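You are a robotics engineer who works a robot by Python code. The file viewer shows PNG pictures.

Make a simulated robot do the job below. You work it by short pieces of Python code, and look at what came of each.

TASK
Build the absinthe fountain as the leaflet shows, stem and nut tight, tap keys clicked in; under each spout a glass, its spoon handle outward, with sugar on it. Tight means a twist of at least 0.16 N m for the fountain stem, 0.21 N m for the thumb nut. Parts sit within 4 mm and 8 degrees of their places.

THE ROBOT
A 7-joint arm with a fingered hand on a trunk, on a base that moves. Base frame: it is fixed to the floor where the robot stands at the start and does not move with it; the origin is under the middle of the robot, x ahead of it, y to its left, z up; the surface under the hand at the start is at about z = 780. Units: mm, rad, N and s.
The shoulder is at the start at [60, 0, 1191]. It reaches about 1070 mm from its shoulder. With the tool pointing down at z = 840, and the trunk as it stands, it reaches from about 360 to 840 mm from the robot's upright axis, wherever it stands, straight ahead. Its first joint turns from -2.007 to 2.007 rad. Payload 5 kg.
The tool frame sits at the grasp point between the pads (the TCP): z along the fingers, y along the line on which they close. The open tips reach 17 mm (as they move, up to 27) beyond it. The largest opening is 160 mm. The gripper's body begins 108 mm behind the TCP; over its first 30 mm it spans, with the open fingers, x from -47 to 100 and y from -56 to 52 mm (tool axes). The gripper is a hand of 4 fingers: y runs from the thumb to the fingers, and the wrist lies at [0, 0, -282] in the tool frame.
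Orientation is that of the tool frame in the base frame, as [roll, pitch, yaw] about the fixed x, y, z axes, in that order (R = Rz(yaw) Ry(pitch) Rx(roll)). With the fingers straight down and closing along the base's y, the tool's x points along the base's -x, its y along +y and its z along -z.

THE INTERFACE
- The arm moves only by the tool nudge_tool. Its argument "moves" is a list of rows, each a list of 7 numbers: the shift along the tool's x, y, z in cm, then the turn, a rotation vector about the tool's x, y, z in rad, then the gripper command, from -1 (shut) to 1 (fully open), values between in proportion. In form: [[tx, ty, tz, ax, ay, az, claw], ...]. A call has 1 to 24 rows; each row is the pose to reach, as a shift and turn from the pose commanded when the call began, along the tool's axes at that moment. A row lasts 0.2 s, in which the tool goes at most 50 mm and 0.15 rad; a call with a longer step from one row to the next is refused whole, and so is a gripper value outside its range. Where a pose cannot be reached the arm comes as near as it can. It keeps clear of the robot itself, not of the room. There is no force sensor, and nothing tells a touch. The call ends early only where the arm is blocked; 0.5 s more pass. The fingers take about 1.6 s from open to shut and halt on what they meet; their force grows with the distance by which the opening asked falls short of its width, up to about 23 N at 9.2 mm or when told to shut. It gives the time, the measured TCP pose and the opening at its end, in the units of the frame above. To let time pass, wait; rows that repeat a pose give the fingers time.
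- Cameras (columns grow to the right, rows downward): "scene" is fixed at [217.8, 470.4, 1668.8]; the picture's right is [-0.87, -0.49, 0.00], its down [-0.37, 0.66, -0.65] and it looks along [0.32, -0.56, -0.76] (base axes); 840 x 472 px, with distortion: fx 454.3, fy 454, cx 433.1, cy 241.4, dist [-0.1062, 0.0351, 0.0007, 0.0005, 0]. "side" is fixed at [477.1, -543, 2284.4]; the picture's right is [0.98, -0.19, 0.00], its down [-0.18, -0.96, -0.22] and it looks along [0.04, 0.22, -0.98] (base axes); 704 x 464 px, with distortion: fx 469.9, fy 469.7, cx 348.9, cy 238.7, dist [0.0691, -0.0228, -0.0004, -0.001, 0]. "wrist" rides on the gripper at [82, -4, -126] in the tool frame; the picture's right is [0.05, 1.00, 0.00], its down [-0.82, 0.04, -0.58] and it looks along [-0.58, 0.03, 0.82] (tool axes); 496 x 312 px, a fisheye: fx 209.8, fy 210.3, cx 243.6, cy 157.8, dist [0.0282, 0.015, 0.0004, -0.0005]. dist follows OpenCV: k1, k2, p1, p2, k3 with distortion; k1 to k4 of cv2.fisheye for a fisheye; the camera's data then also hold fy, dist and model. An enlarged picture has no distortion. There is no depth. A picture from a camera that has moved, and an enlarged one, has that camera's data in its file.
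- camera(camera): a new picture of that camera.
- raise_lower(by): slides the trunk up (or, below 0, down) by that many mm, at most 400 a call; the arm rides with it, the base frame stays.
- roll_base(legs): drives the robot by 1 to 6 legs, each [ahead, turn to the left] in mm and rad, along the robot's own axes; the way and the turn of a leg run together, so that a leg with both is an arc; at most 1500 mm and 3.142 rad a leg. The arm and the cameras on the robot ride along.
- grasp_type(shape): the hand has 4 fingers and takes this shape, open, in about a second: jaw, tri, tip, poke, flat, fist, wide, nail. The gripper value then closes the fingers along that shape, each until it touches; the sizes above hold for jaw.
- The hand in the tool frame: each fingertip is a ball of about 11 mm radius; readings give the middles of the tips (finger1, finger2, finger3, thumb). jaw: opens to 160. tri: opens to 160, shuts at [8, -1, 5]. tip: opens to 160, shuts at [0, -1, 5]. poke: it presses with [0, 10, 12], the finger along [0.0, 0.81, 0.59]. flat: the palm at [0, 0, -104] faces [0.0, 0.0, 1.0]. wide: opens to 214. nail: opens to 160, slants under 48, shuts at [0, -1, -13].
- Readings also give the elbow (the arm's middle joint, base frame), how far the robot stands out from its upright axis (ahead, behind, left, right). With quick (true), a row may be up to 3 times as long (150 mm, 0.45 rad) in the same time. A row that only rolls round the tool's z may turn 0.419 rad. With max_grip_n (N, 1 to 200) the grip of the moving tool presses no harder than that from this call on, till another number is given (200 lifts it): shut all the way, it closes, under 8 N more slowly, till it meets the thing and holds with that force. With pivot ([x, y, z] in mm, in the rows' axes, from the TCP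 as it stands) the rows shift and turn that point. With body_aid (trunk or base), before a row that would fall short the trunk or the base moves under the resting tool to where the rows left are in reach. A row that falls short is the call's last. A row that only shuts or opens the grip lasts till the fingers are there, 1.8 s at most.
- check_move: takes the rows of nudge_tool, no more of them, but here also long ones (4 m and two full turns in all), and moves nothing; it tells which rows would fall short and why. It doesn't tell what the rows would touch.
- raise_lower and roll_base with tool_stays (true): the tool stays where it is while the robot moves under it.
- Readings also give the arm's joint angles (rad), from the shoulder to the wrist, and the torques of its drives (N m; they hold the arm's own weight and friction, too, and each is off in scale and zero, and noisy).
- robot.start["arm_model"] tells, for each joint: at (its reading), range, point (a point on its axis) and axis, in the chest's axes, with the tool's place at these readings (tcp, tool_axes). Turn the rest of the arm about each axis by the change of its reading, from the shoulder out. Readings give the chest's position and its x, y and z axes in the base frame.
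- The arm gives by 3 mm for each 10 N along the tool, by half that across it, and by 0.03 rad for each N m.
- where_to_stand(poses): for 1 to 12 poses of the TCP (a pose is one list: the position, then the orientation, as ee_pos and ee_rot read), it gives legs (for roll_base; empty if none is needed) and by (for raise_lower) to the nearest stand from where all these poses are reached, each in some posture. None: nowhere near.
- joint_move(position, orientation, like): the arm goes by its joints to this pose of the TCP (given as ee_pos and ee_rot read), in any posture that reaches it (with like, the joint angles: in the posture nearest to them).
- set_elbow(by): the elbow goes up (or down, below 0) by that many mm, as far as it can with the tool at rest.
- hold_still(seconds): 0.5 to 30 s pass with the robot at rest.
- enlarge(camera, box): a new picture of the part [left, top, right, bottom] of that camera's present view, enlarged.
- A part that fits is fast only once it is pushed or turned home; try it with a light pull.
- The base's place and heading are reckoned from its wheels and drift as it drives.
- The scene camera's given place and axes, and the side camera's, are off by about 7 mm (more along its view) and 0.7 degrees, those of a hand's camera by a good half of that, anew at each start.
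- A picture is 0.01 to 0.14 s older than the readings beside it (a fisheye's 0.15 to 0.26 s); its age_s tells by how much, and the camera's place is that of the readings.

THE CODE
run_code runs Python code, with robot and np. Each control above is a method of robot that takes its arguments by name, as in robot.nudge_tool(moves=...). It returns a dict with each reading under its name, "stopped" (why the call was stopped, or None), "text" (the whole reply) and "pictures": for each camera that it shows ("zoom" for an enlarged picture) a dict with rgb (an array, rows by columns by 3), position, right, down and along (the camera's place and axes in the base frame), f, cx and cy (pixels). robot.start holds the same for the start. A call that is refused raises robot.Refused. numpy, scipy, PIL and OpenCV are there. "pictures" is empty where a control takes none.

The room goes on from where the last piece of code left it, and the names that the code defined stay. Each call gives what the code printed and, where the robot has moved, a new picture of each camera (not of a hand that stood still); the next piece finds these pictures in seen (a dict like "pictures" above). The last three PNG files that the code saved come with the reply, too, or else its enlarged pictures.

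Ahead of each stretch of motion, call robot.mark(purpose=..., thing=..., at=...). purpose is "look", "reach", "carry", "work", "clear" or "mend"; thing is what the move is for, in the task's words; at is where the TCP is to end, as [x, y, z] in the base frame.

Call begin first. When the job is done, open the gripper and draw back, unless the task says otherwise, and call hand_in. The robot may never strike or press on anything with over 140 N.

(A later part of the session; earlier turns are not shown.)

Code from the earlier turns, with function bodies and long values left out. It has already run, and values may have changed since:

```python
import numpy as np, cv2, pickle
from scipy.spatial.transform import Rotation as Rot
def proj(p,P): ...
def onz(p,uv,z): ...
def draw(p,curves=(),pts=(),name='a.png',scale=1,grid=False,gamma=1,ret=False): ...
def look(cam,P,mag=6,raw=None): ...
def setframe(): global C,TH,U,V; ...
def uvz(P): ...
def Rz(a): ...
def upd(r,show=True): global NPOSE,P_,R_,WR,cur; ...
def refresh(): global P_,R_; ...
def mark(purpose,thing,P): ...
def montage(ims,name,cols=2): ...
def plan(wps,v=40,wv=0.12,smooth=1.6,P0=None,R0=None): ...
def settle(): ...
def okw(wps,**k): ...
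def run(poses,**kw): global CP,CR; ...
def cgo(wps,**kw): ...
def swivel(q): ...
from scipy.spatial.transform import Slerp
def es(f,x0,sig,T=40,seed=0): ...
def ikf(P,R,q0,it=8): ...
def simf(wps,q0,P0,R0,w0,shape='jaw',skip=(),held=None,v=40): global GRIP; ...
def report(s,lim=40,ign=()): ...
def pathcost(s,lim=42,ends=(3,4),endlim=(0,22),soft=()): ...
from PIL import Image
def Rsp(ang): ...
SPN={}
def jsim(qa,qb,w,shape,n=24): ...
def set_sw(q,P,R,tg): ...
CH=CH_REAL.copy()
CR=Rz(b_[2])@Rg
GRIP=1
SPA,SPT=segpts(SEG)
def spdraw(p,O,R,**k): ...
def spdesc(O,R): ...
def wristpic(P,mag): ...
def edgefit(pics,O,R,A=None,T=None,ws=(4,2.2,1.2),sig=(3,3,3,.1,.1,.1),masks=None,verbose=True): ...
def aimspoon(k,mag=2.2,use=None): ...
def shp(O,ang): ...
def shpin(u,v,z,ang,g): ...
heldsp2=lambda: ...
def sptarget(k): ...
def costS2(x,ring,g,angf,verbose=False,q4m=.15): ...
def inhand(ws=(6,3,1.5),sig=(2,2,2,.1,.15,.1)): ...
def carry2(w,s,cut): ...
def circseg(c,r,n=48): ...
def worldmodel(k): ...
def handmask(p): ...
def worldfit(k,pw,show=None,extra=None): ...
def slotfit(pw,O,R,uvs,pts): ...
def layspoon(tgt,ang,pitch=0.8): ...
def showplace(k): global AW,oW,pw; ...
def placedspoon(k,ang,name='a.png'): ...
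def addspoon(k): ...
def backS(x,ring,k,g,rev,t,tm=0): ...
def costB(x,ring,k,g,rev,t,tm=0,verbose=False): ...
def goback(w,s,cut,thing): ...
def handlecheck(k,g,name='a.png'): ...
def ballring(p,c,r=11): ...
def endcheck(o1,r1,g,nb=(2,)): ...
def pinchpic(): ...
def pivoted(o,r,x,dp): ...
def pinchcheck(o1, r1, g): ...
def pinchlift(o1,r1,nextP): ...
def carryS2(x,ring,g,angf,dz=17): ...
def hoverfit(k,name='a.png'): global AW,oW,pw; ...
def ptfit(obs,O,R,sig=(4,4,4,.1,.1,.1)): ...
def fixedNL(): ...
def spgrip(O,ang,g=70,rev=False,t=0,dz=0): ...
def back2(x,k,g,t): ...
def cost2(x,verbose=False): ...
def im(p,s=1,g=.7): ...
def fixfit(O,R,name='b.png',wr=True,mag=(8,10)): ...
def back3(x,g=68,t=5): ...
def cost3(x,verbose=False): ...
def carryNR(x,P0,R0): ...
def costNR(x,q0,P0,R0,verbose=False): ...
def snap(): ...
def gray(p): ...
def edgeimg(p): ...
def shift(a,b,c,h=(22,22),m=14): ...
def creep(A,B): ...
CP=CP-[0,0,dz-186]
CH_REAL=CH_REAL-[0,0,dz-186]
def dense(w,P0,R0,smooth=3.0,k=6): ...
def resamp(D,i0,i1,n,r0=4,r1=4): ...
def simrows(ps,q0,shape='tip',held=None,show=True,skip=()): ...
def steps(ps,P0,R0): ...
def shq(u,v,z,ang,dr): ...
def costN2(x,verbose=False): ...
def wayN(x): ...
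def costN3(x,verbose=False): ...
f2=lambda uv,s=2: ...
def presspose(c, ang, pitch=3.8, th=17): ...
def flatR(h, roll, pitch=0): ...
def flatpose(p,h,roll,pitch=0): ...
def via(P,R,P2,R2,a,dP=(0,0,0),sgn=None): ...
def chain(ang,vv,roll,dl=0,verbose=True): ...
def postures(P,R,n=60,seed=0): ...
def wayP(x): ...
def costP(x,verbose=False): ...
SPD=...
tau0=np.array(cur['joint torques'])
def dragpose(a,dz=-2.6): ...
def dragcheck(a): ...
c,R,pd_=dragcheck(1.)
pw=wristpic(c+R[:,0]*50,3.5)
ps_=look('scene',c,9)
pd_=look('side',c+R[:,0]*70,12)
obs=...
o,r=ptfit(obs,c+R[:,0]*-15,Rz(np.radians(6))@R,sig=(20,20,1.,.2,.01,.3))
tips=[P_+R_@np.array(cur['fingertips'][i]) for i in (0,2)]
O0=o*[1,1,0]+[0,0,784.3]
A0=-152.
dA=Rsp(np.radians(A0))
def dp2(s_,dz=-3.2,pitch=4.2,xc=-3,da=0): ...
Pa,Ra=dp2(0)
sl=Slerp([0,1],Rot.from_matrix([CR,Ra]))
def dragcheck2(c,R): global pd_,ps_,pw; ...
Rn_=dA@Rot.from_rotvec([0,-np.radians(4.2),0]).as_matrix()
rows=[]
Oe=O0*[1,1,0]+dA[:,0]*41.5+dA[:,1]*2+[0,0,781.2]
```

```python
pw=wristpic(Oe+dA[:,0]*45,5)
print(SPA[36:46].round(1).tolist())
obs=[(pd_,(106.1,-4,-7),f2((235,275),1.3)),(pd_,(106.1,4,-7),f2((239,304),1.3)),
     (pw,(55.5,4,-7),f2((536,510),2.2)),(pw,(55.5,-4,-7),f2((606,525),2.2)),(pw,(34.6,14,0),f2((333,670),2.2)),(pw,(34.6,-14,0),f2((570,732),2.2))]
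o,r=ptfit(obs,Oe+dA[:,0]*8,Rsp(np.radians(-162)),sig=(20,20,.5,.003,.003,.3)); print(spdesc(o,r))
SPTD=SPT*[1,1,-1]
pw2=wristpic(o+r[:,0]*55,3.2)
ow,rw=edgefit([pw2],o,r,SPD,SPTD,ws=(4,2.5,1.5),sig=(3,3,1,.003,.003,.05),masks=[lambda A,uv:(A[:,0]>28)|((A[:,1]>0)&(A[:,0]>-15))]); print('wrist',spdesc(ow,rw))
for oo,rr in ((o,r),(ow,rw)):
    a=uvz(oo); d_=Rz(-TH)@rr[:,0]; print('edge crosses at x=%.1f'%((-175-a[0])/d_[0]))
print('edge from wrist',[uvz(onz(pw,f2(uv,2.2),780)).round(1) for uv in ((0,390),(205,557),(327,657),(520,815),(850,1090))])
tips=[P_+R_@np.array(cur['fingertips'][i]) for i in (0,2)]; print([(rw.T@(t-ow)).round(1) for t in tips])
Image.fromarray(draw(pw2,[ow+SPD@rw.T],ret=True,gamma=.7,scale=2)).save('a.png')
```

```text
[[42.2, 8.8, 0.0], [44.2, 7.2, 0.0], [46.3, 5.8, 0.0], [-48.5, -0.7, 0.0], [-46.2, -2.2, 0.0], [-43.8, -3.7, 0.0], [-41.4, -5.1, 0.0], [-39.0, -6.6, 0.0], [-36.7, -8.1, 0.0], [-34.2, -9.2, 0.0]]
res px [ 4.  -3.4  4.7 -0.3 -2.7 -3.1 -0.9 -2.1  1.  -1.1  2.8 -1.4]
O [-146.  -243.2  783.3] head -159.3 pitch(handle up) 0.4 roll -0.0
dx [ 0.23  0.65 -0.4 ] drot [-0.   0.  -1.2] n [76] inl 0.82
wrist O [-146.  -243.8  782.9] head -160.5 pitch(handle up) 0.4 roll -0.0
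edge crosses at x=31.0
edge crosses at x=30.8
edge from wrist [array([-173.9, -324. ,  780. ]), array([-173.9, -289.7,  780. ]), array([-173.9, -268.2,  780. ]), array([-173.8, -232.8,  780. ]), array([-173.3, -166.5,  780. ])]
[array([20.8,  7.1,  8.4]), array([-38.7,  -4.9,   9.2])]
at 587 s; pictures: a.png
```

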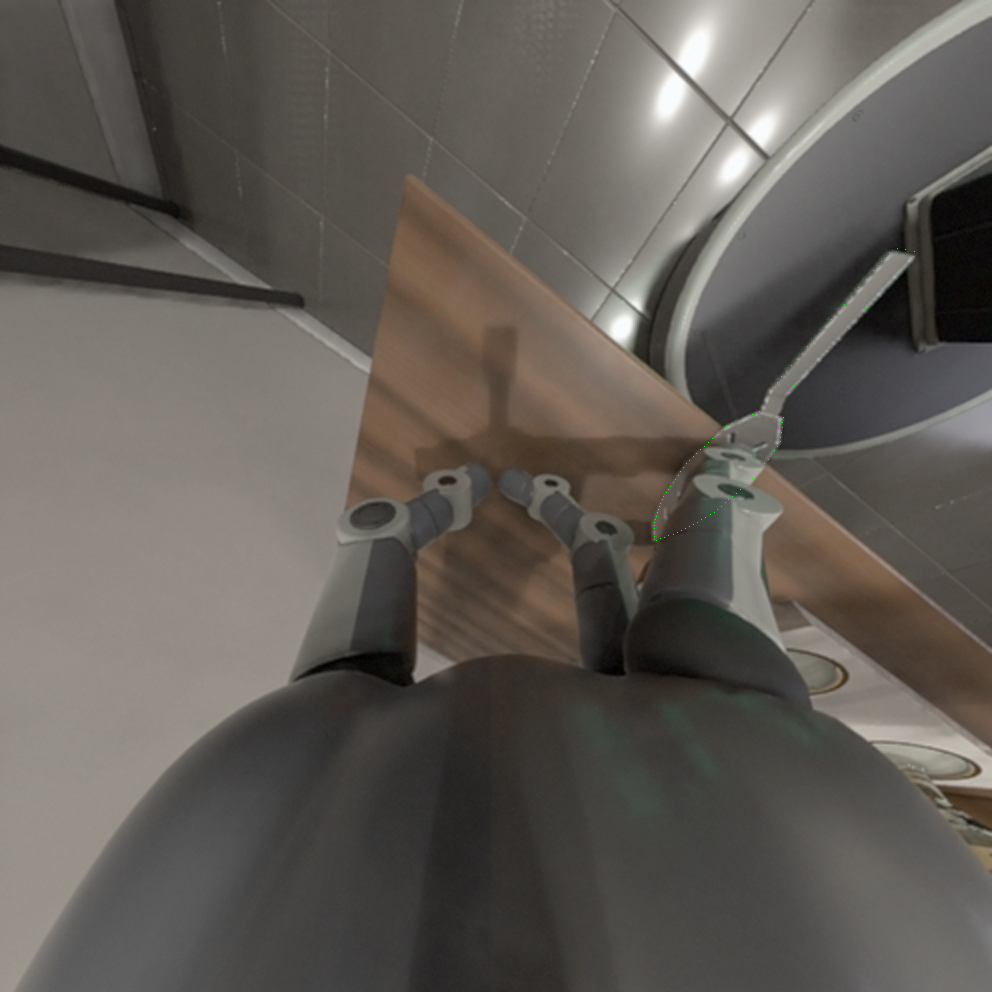

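```python
dB=-Rsp(np.radians(-160.5))[:,0]; P0_=CP.copy(); OE,RE=ow.copy(),rw.copy()
run([(P0_+dB*s_,CR,GRIP) for s_ in (1.5,5,9,10.5)],alpha=0); settle()
pw2=wristpic(OE+RE[:,0]*45,3.2)
ow,rw=edgefit([pw2],OE+dB*10,RE,SPD,SPTD,ws=(7,4,2.5,1.5),sig=(4,4,.5,.003,.003,.05),masks=[lambda A,uv:(A[:,0]>28)|((A[:,1]>0)&(A[:,0]>-15))]); print('wrist',spdesc(ow,rw))
a=uvz(ow); d_=Rz(-TH)@rw[:,0]; print('edge crosses at x=%.1f'%((-173.9-a[0])/d_[0]))
pw=wristpic(ow+rw[:,0]*55,5)
Image.fromarray(draw(pw,[ow+SPD@rw.T],ret=True,gamma=.7,scale=2)).save('a.png')
```

```text
t 588.0 stop None uvz [ -71.2 -346.7  812. ] ori z=[ 0.129 -0.248 -0.96 ] ydir=118.4 yz=-0.280 w 3.4 
  q [0.0, 1.285, -0.405, 1.941, -0.536, -0.417, -1.744] tau [-1.88, -22.77, -7.37, -3.79, 0.39, -0.33, 0.0]
  cmd [ -70.6 -347.5  811.7] err [-0.7  0.8  0.3] [0.01  0.01  0.006] rows 4 tips [0.4, 12.8, 7.0] [-0.1, -15.1, 4.4]
dx [ 0.48  1.13 -0.08] drot [0.  0.  1.5] n [71] inl 0.66
wrist O [-136.6 -241.7  782.8] head -159.0 pitch(handle up) 0.4 roll -0.0
edge crosses at x=40.0
at 589 s; pictures: scene, wrist, side, a.png
```

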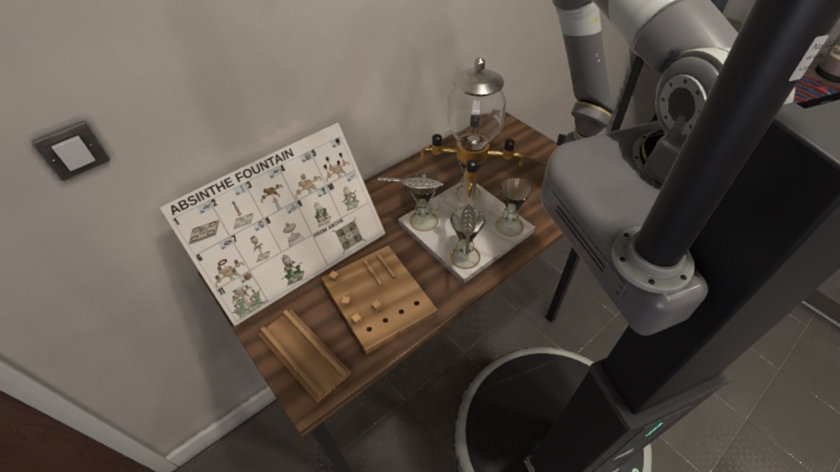

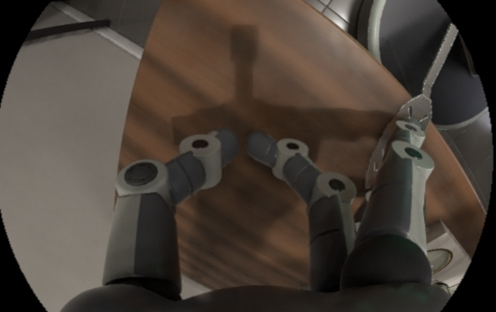

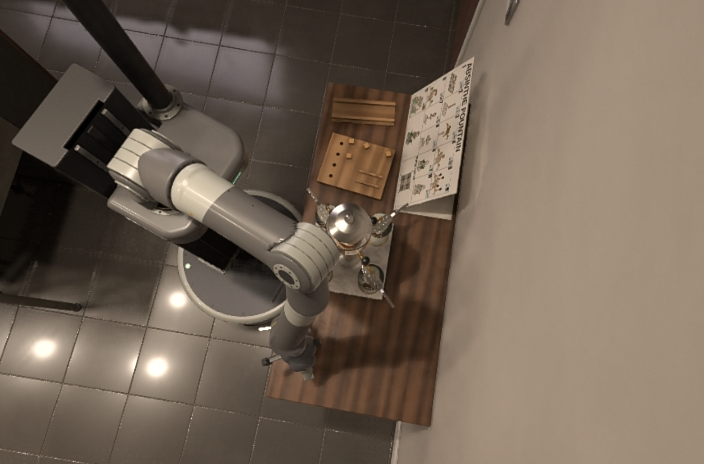

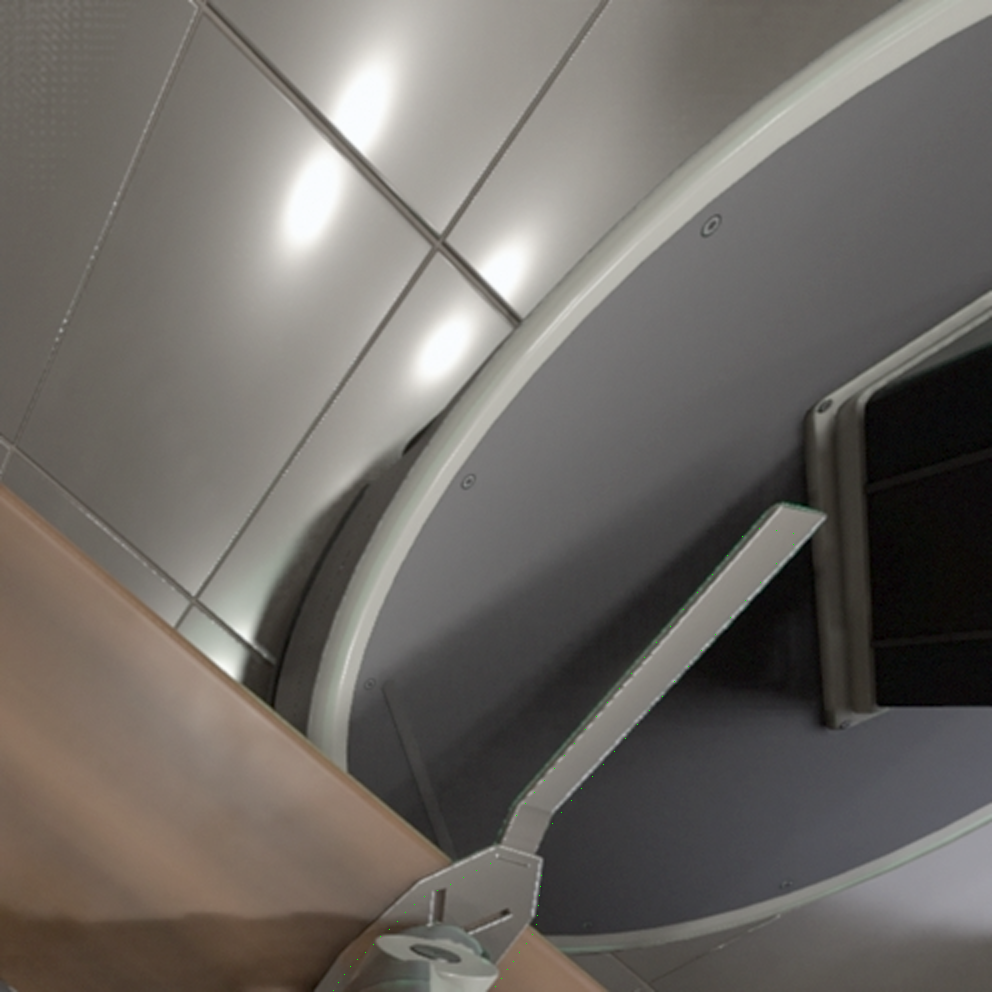

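```python
run([(CP+[0,0,z],CR,GRIP) for z in (2,5,8.5,10)],alpha=0); settle()
pw=wristpic(ow+rw[:,0]*45,4); mk=[lambda A,uv:(A[:,0]>28)|((A[:,1]>0)&(A[:,0]>-15))]
ow,rw=edgefit([pw],ow,rw,SPD,SPTD,ws=(9,5,3,1.5),sig=(4,4,1.5,.003,.01,.05),masks=mk); print('wrist',spdesc(ow,rw))
Image.fromarray(draw(pw,[ow+SPD@rw.T],ret=True,gamma=.7,scale=2)).save('a.png')
angE=np.degrees(np.arctan2(*(Rz(-TH)@rw[:,0])[1::-1]))
pin=ow*[1,1,0]+Rsp(np.radians(angE))[:,0]*72+[0,0,773.5]; print(uvz(pin).round(1))
Pk,Rk=flatpose(pin,angE+180,180); pre=Pk-Rk[:,2]*70
qn=np.array(cur['joint angles'])
for a in postures(pre,Rk,80):
    if a[1][5]<0: print(a)
```

```text
t 589.8 stop None uvz [ -69.2 -347.8  821.3] ori z=[ 0.139 -0.258 -0.956] ydir=118.4 yz=-0.293 w 3.4 
  q [-0.016, 1.267, -0.419, 1.965, -0.513, -0.435, -1.745] tau [-1.72, -23.62, -7.87, -2.52, 0.02, -0.14, -0.09]
  cmd [ -70.6 -347.5  821.7] err [ 1.4 -0.3 -0.4] [-0.001 -0.     0.007] rows 4 tips [0.4, 12.8, 7.0] [-0.1, -15.1, 4.4]
dx [ 3.62  3.55 -1.09] drot [-0.1  0.4 -4.2] n [77] inl 0.96
wrist O [-138.7 -246.4  781.8] head -163.2 pitch(handle up) -0.0 roll -0.1
[-207.6 -267.2  773.5]
(-36, array([ 1.26,  2.12, -0.39,  0.98, -0.74, -2.44, -2.23]), 0.42)
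(-14, array([ 1.45,  2.07, -0.16,  0.98, -1.26, -2.15, -2.38]), 0.5)
(2, array([ 1.61,  2.06,  0.02,  0.98, -1.6 , -1.98, -2.41]), 0.35)
(23, array([ 1.81,  2.09,  0.25,  0.98, -2.01, -1.81, -2.36]), 0.15)
(65, array([ 2.17,  2.24,  0.69,  0.98, -2.74, -1.72, -2.07]), -0.22)
at 590 s; pictures: scene, wrist, side, a.png
```

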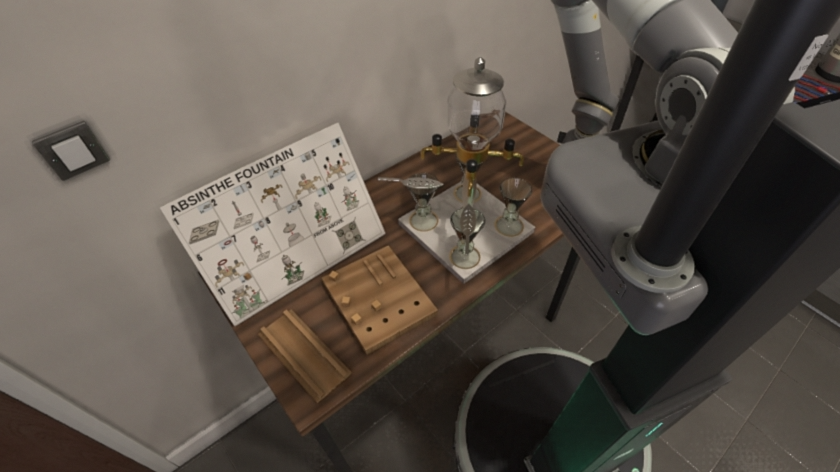

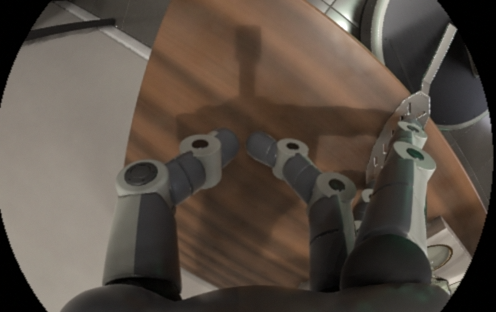

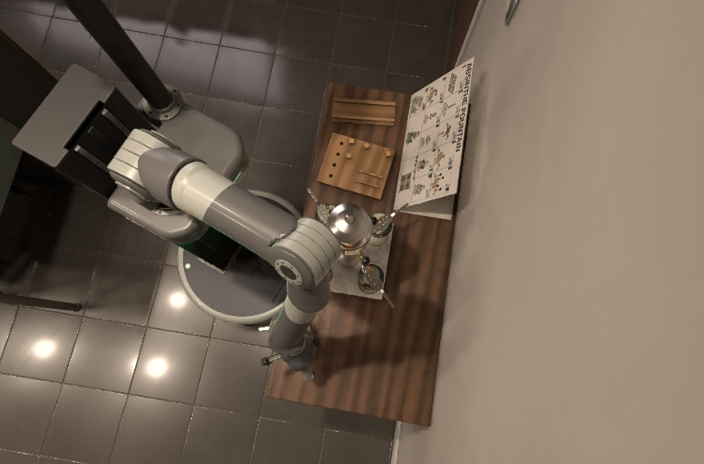

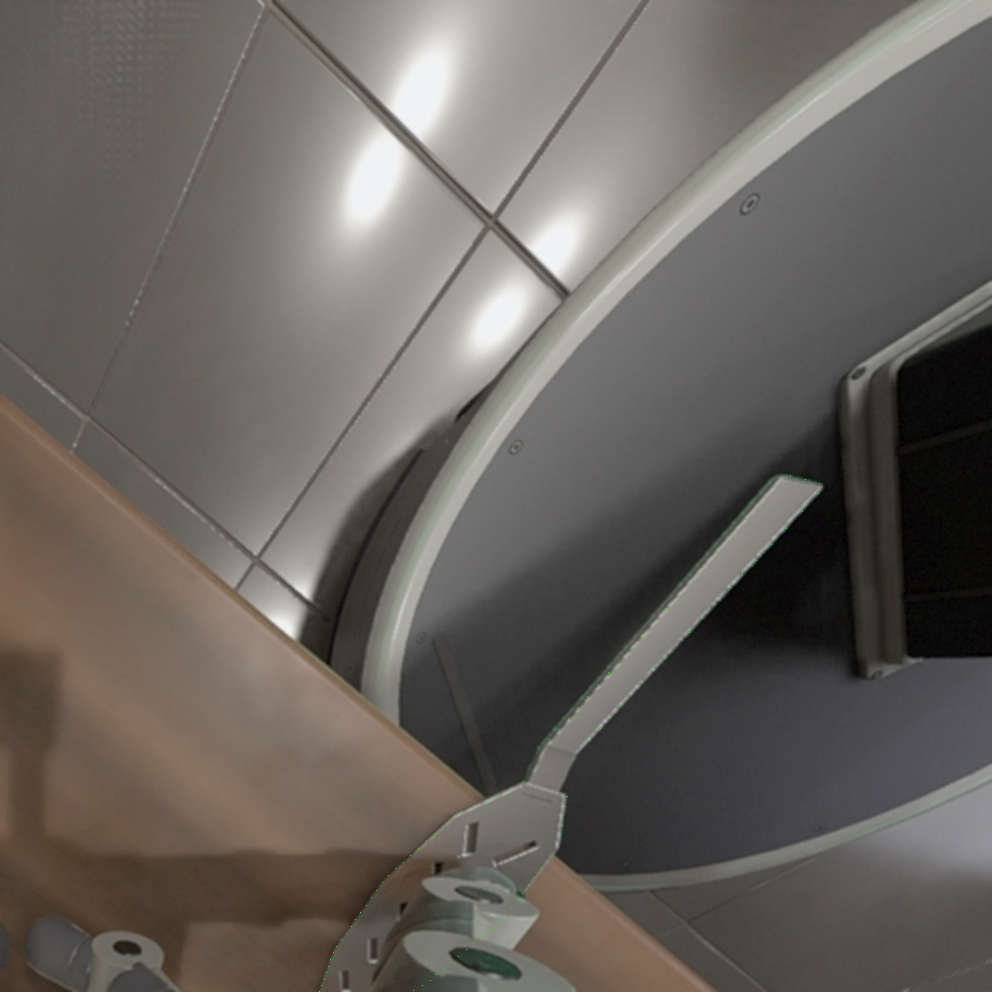

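```python
OE,RE=ow.copy(),Rsp(np.radians(angE))
SPN['T']=(uvz(OE+RE@[-45,0,0]),uvz(OE+RE@[104,0,-7]))
def wayK(x):
    w=[(CP+[0,0,30],CR,None,18)]
    for i,a in enumerate((.35,.72)):
        P,R=via(CP,CR,pre,Rk,a,x[6*i:6*i+3]); R=Rot.from_rotvec(Rz(TH)@np.radians(x[6*i+3:6*i+6])).as_matrix()@R; w.append((P,R,30))
    return w+[(pre,Rk,30),(Pk-Rk[:,2]*52,Rk,30,14)]
def costK(x,verbose=False):
    s=simf(wayK(x),qn,CP,CR,4,shape='tip')
    if verbose: report(s,45)
    L=np.array([CP]+[a[0] for a in wayK(x)]); L=np.linalg.norm(np.diff(L,axis=0),axis=1).sum()
    return pathcost(s,lim=38,ends=(3,3),endlim=(-20,5))+.35*abs(swivel(s['q'])+5)+.02*L,s
x=es(lambda x:costK(x)[0],[-20,-30,110,0,0,0,-70,-30,120,0,0,0],[25,25,25,8,8,8]*2,T=50); XK=x.copy()
c,s=costK(x,True); ps=plan(wayK(x),40,.135,2.2,CP,CR)
for i in range(0,len(ps),2): print(uvz(ps[i][0]).round(0),s['qs'][i+1].round(2))
print(okw(wayK(x)))
qa,_,_=ikf(CP+[0,0,70],CR,qn); qb,_,_=ikf(pre,Rk,[1.55,2.06,-.04,.98,-1.48,-2.03,-2.4])
jsim(qa,qb,30,'tip')
```

```text
evals 890 cost 35.1 [ -11. -109.   76.   25.   14.   20.  -60.  -83.    8.   -7.   -1.   24.]
rows 22 err 0.3 marg 0.43 q [ 1.51  2.06 -0.05  1.02 -1.44 -2.01 -2.44] sw -5 dqmax 0.21 [(-1, 0, 'f-30/spoonT'), (0, 0, 'f30/spoonT'), (4, 0, 'f-30/table'), (4, 0, 'f30/table'), (15, 21, 'thumb/spoonT'), (17, 21, 'f0/spoonT'), (18, 0, 'f0/table'), (28, 0, 'thumb/table')]
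[ -71. -347.  824.] [-0.02  1.27 -0.42  1.97 -0.51 -0.44 -1.74]
[ -75. -352.  852.] [ 0.03  1.19 -0.42  2.02 -0.59 -0.45 -1.76]
[-102. -380.  862.] [ 0.31  1.15 -0.38  1.99 -0.95 -0.64 -1.75]
[-129. -409.  872.] [ 0.52  1.18 -0.38  1.84 -1.34 -0.87 -1.61]
[-158. -433.  877.] [ 0.68  1.26 -0.39  1.64 -1.53 -1.14 -1.54]
[-188. -424.  858.] [ 0.85  1.33 -0.32  1.64 -1.43 -1.23 -1.92]
[-219. -412.  837.] [ 1.02  1.45 -0.27  1.56 -1.39 -1.38 -2.19]
[-250. -401.  815.] [ 1.19  1.6  -0.23  1.39 -1.41 -1.57 -2.34]
[-278. -383.  795.] [ 1.34  1.78 -0.17  1.15 -1.46 -1.79 -2.39]
[-280. -313.  777.] [ 1.49  1.99 -0.09  1.04 -1.45 -1.98 -2.42]
[-264. -284.  772.] [ 1.51  2.06 -0.05  1.02 -1.44 -2.02 -2.44]
(False, "would fall short: row 21, 22, 23, 24 (row 21: the arm would meet the robot's body; short by 14.0 mm and 0.052 rad; the last pose is in reach with the trunk moved by -50.0 mm; with body_aid the robot looks for a place from which the rows are in reach)")
dev 118 [[-71.0, -348.0, 892.0], [-61.0, -378.0, 844.0], [-66.0, -395.0, 804.0], [-83.0, -399.0, 775.0], [-110.0, -393.0, 760.0], [-147.0, -377.0, 756.0], [-193.0, -353.0, 761.0], [-244.0, -319.0, 768.0]]
rows 24 err 0.0 marg 9.00 q [ 1.55  2.06 -0.04  0.98 -1.48 -2.03 -2.4 ] sw -4 dqmax 1.67 [(-32, 10, 'f0/table'), (-31, 8, 'f-30/table'), (-19, 13, 'thumb/table'), (-15, 5, 'f30/table'), (23, 22, 'thumb/spoonT'), (24, 5, 'f-30/spoonT'), (27, 22, 'f0/spoonT'), (38, 11, 'palm/table'), (41, 11, 'cam/table'), (42, 3, 'f30/spoonT')]
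at 590 s; pictures: scene, wrist, side
```

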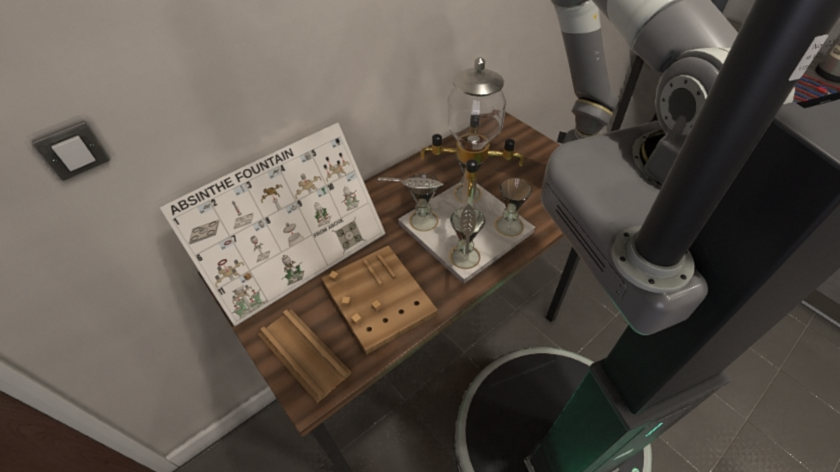

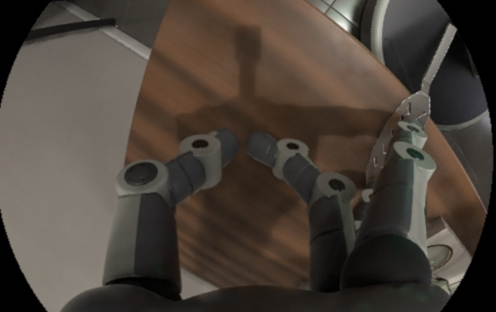

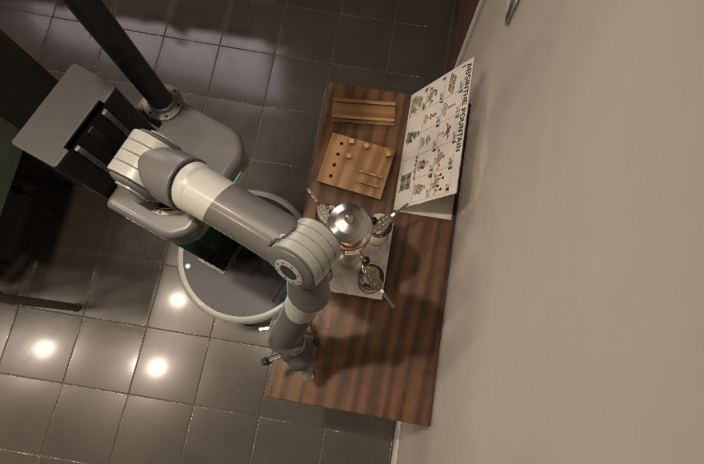

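```python
DN=90
preH=pre+[0,0,DN]
def wayK(x):
    w=[(CP+[0,0,30],CR,None,18)]
    for i,a in enumerate((.35,.72)):
        P,R=via(CP,CR,preH,Rk,a,x[6*i:6*i+3]); R=Rot.from_rotvec(Rz(TH)@np.radians(x[6*i+3:6*i+6])).as_matrix()@R; w.append((P,R,30))
    return w+[(preH,Rk,30)]
def costK(x,verbose=False):
    s=simf(wayK(x),qn,CP,CR,4,shape='tip')
    if verbose: report(s,45)
    L=np.array([CP]+[a[0] for a in wayK(x)]); L=np.linalg.norm(np.diff(L,axis=0),axis=1).sum()
    return pathcost(s,lim=38,ends=(3,1),endlim=(-20,25))+.3*abs(swivel(s['q'])+5)+.03*L,s
x=es(lambda x:costK(x)[0],XK,[25,25,25,8,8,8]*2,T=40); XK=x.copy()
c,s=costK(x,True); ps=plan(wayK(x),40,.135,2.2,CP,CR)
for i in range(0,len(ps),2): print(uvz(ps[i][0]).round(0),s['qs'][i+1].round(2))
print(okw(wayK(x)))
print(okw(wayK(x)+[(Pk+[0,0,DN],Rk,None),(Pk+[0,0,DN-15],Rk,None)]))
```

```text
evals 506 cost 33.7 [ 23. -49.  57.  24.  20.  17. -10. -16.  16.   5.   4.  27.]
rows 21 err 0.3 marg 0.42 q [ 1.53  1.79 -0.05  1.38 -1.52 -1.95 -2.55] sw -5 dqmax 0.24 [(-1, 0, 'f-30/spoonT'), (0, 0, 'f30/spoonT'), (4, 0, 'f-30/table'), (4, 0, 'f30/table'), (18, 0, 'f0/table'), (28, 0, 'thumb/table')]
[ -71. -347.  824.] [-0.02  1.27 -0.42  1.97 -0.51 -0.44 -1.74]
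[ -73. -349.  853.] [ 0.03  1.18 -0.41  2.02 -0.6  -0.44 -1.75]
[ -91. -359.  868.] [ 0.28  1.12 -0.34  2.01 -1.   -0.55 -1.74]
[-109. -369.  883.] [ 0.46  1.11 -0.33  1.92 -1.43 -0.73 -1.57]
[-131. -371.  891.] [ 0.59  1.14 -0.32  1.85 -1.54 -0.94 -1.65]
[-158. -357.  884.] [ 0.79  1.2  -0.25  1.87 -1.44 -1.08 -2.02]
[-186. -344.  878.] [ 0.97  1.31 -0.21  1.8  -1.44 -1.28 -2.23]
[-214. -330.  871.] [ 1.12  1.44 -0.18  1.67 -1.5  -1.5  -2.34]
[-241. -314.  866.] [ 1.27  1.58 -0.14  1.54 -1.53 -1.69 -2.44]
[-267. -297.  863.] [ 1.45  1.71 -0.08  1.44 -1.52 -1.86 -2.54]
[-279. -289.  862.] [ 1.53  1.79 -0.05  1.38 -1.52 -1.95 -2.55]
(True, 'every row is in reach')
(True, 'every row is in reach')
at 590 s; pictures: scene, wrist, side
```

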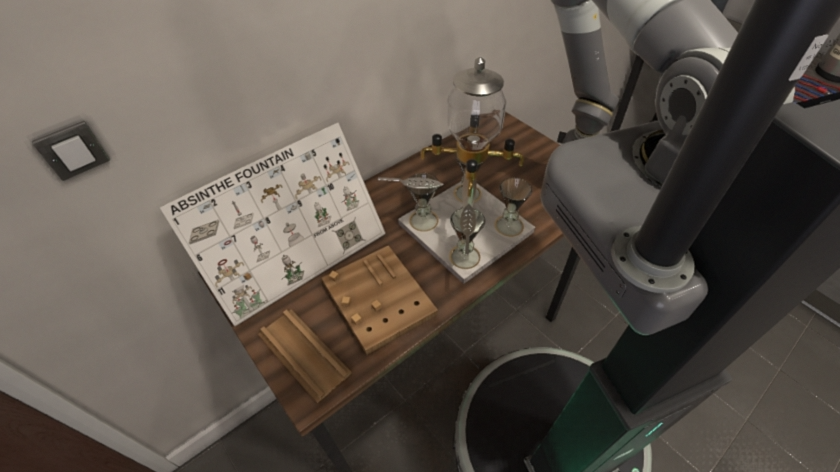

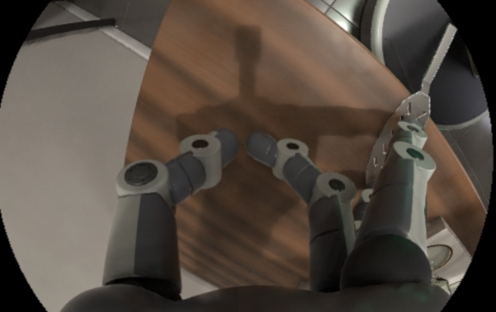

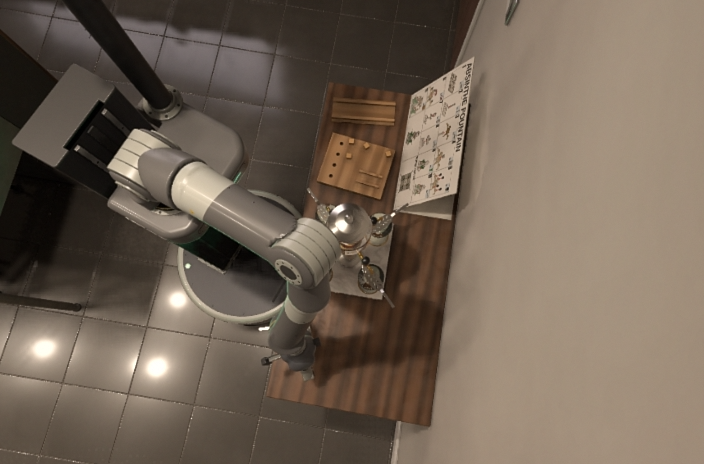

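```python
mins=[round(s['M'][:,s['row']==i].min()) for i in range(s['n'])]; print(mins)
assert min(mins[4:])>30
mark('mend','spoon',Pk)
D=dense(wayK(XK),CP,CR,2.2); 
run(ps,alpha=0); print('pred',s['q'].round(2)); settle()
pd_=look('side',OE+RE[:,0]*30,9); pw=wristpic(OE+RE[:,0]*40,2.0)
o,r=edgefit([pd_],OE*[1,1,0]+[0,0,781.3],RE,SPD,SPTD,ws=(6,3,2,1.2),sig=(3,3,.05,.003,.003,.05)); print('side',spdesc(o,r))
montage([draw(pd_,[o+SPD@r.T],ret=True,gamma=.7,scale=1.3),draw(pw,[o+SPD@r.T],ret=True,gamma=.7,scale=1.8)],'a.png',2)
```

```text
[-1, 12, 28, 42, 54, 66, 78, 85, 84, 73, 59, 49, 43, 42, 44, 49, 51, 50, 49, 51, 51]
t 595.0 stop None uvz [-277.6 -291.3  860.6] ori z=[0.956 0.292 0.004] ydir=2.2 yz=-1.000 w 28.9 
  q [1.515, 1.798, -0.065, 1.36, -1.487, -1.979, -2.539] tau [-2.3, -22.9, -1.1, -1.17, -0.19, -1.53, -0.13]
  cmd [-279.4 -289.   862. ] err [ 1.8 -2.3 -1.4] [ 0.    -0.004  0.003] rows 21 tips [-0.2, 24.2, 6.8] [0.0, -28.2, 4.9]
pred [ 1.53  1.79 -0.05  1.38 -1.52 -1.95 -2.55]
dx [1.31 1.95 0.  ] drot [-0.  -0.   0.4] n [121] inl 1.0
side O [-139.4 -248.6  781.3] head -162.8 pitch(handle up) 0.0 roll -0.0
at 596 s; pictures: scene, wrist, side, a.png
```

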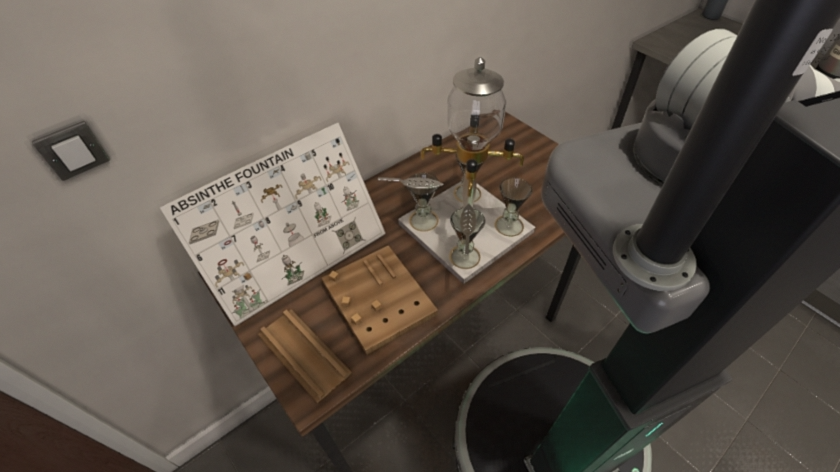

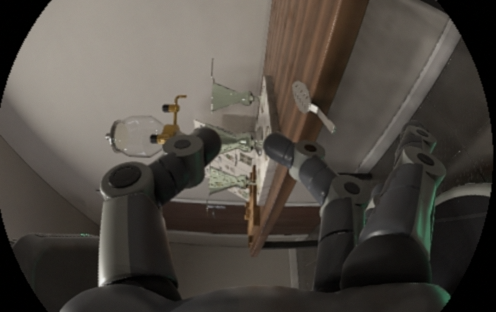

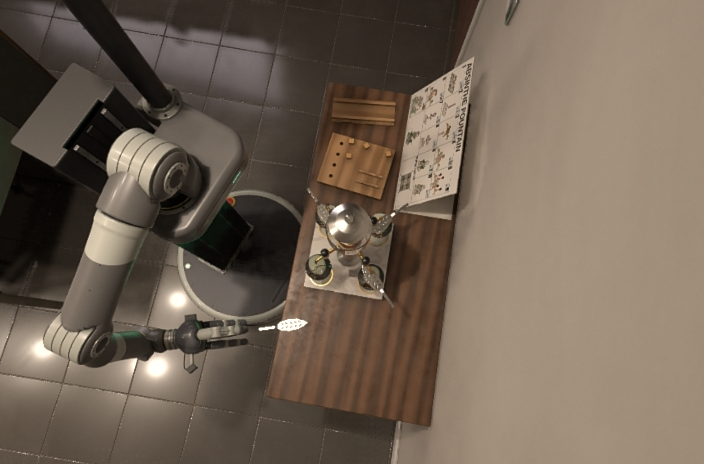

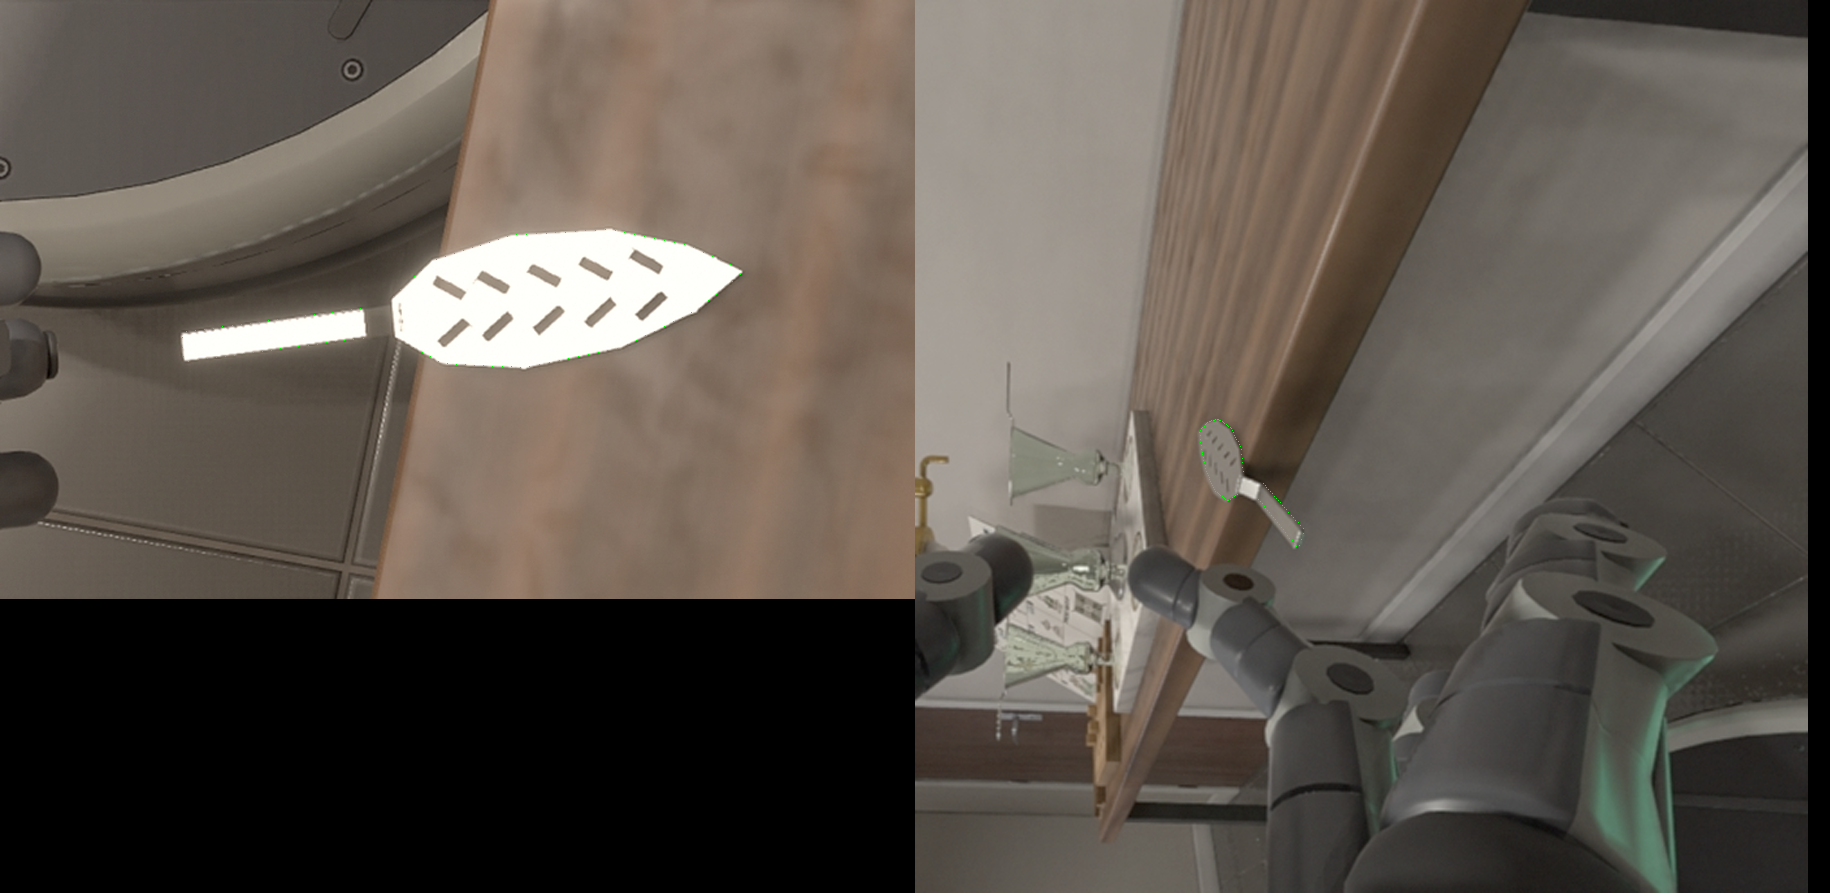

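```python
OE,RE=o.copy(),r.copy()
def trunk(by):
    global CP,CH_REAL
    upd(robot.raise_lower(by=float(by))); CP=CP+[0,0,by]; CH_REAL=CH_REAL+[0,0,by]; CH[2]=CH_REAL[2]
    print('chest',cur['chest position'],CH[2],cur['trunk travel left (down, up)'],'err',(Rz(-TH)@(P_-CP)).round(1))
trunk(-89); settle()
def flatcheck(g=72):
    global pw,pd_
    pw=wristpic(OE+RE@[80,0,-7],3.5); pd_=look('side',OE+RE[:,0]*80,12)
    tp_=[P_+R_@np.array(cur['fingertips'][i]) for i in (1,3)]
    print('handle mid in tool (from fixed fit)',(R_.T@(OE+RE@[g,0,-8]-P_)).round(1),'axis',(R_.T@RE[:,0]).round(3),cur['fingertips'][1],cur['fingertips'][3])
    montage([draw(p,[OE+SPD@RE.T]+[ballring(p,t) for t in tp_],ret=True,gamma=.7,scale=s_) for p,s_ in ((pd_,1.3),(pw,1.9))],'a.png',2)
flatcheck()
```

```text
t 597.2 stop None uvz [-277.2 -291.3  771. ] ori z=[ 0.956  0.294 -0.   ] ydir=-162.9 yz=-1.000 w 28.9 
  q [1.515, 1.794, -0.065, 1.367, -1.491, -1.974, -2.543] tau [-1.36, -22.46, -1.15, -1.8, -0.34, -1.65, -0.02]
chest [95.3, -82.7, 1289.0] 1287.7 [-897.0, 93.0] err [ 2.2 -2.4 -2. ]
handle mid in tool (from fixed fit) [-0.2 -2.6 72.3] axis [ 0.002  0.    -1.   ] [-0.2, 24.2, 6.8] [0.0, -28.2, 4.9]
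at 598 s; pictures: scene, wrist, side, a.png
```

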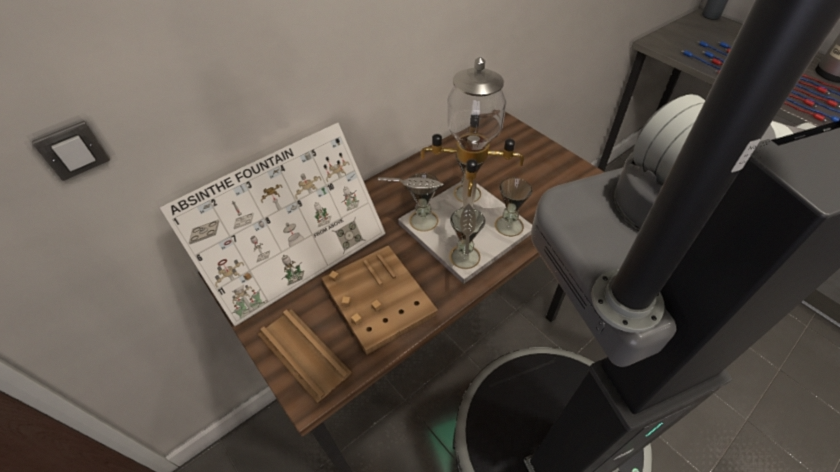

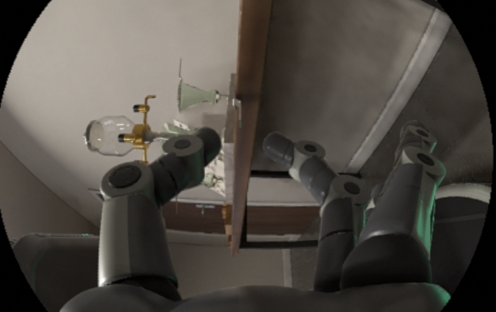

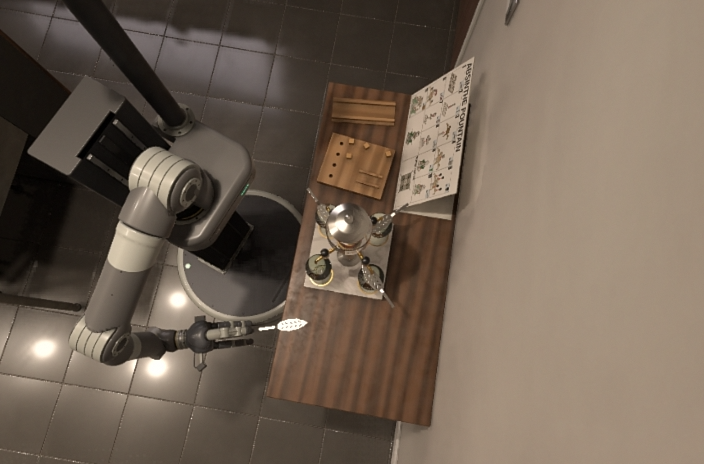

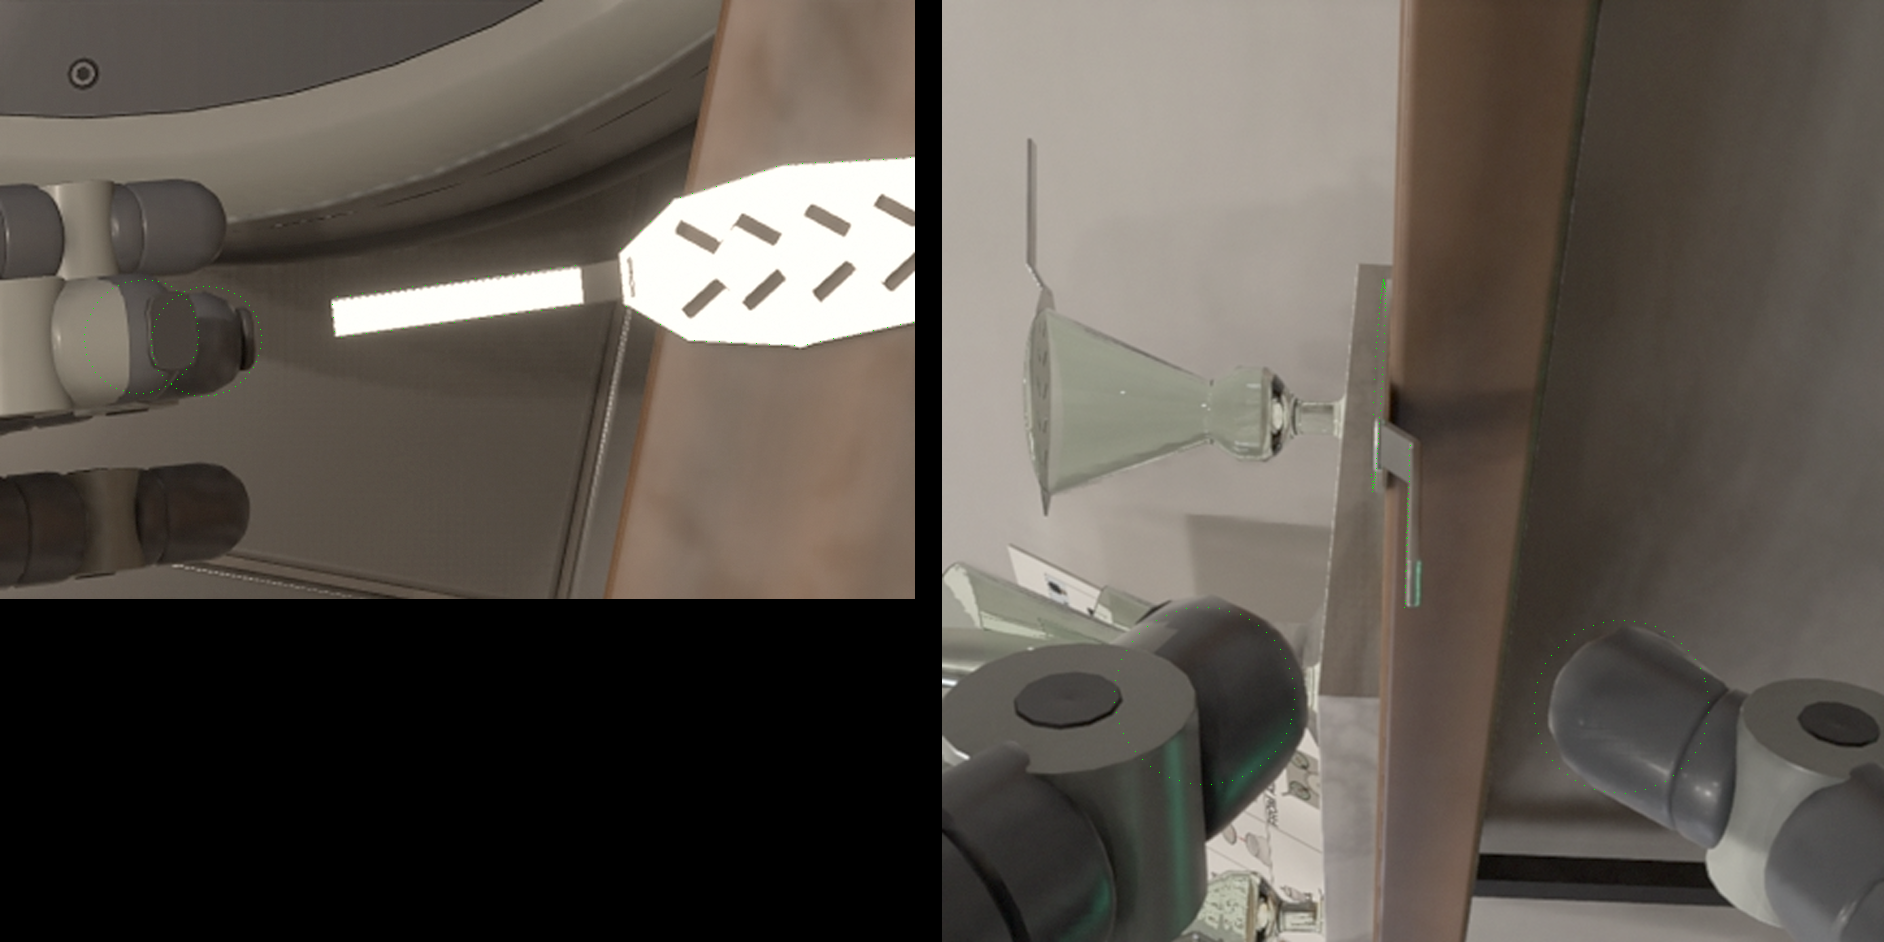

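```python
G_=67
Pk,Rk=flatpose(OE+RE@[G_,0,-8]+[0,0,.6],-162.8+180,180)
Pk=Pk-.6*(P_-CP)
cgo([(CP+(Pk-CP)*.3+[0,0,1],Rk,28,16),(Pk,Rk,22,13)],alpha=0); settle()
flatcheck(G_)
```

```text
t 599.6 stop None uvz [-208.  -270.6  772.5] ori z=[ 0.956  0.294 -0.   ] ydir=-162.9 yz=-1.000 w 21.0 
  q [1.4, 1.787, -0.017, 1.468, -1.44, -1.864, -2.658] tau [-1.6, -21.71, -0.66, -0.57, -0.23, -1.69, -0.23]
  cmd [-209.5 -268.5  773.8] err [ 1.4 -2.1 -1.3] [-0.     0.    -0.002] rows 8 tips [0.2, 21.6, 7.2] [0.0, -23.6, 4.5]
handle mid in tool (from fixed fit) [-0.8 -0.9  5.1] axis [ 0.002  0.    -1.   ] [0.2, 21.6, 7.2] [0.0, -23.6, 4.5]
at 600 s; pictures: scene, wrist, side, a.png
```

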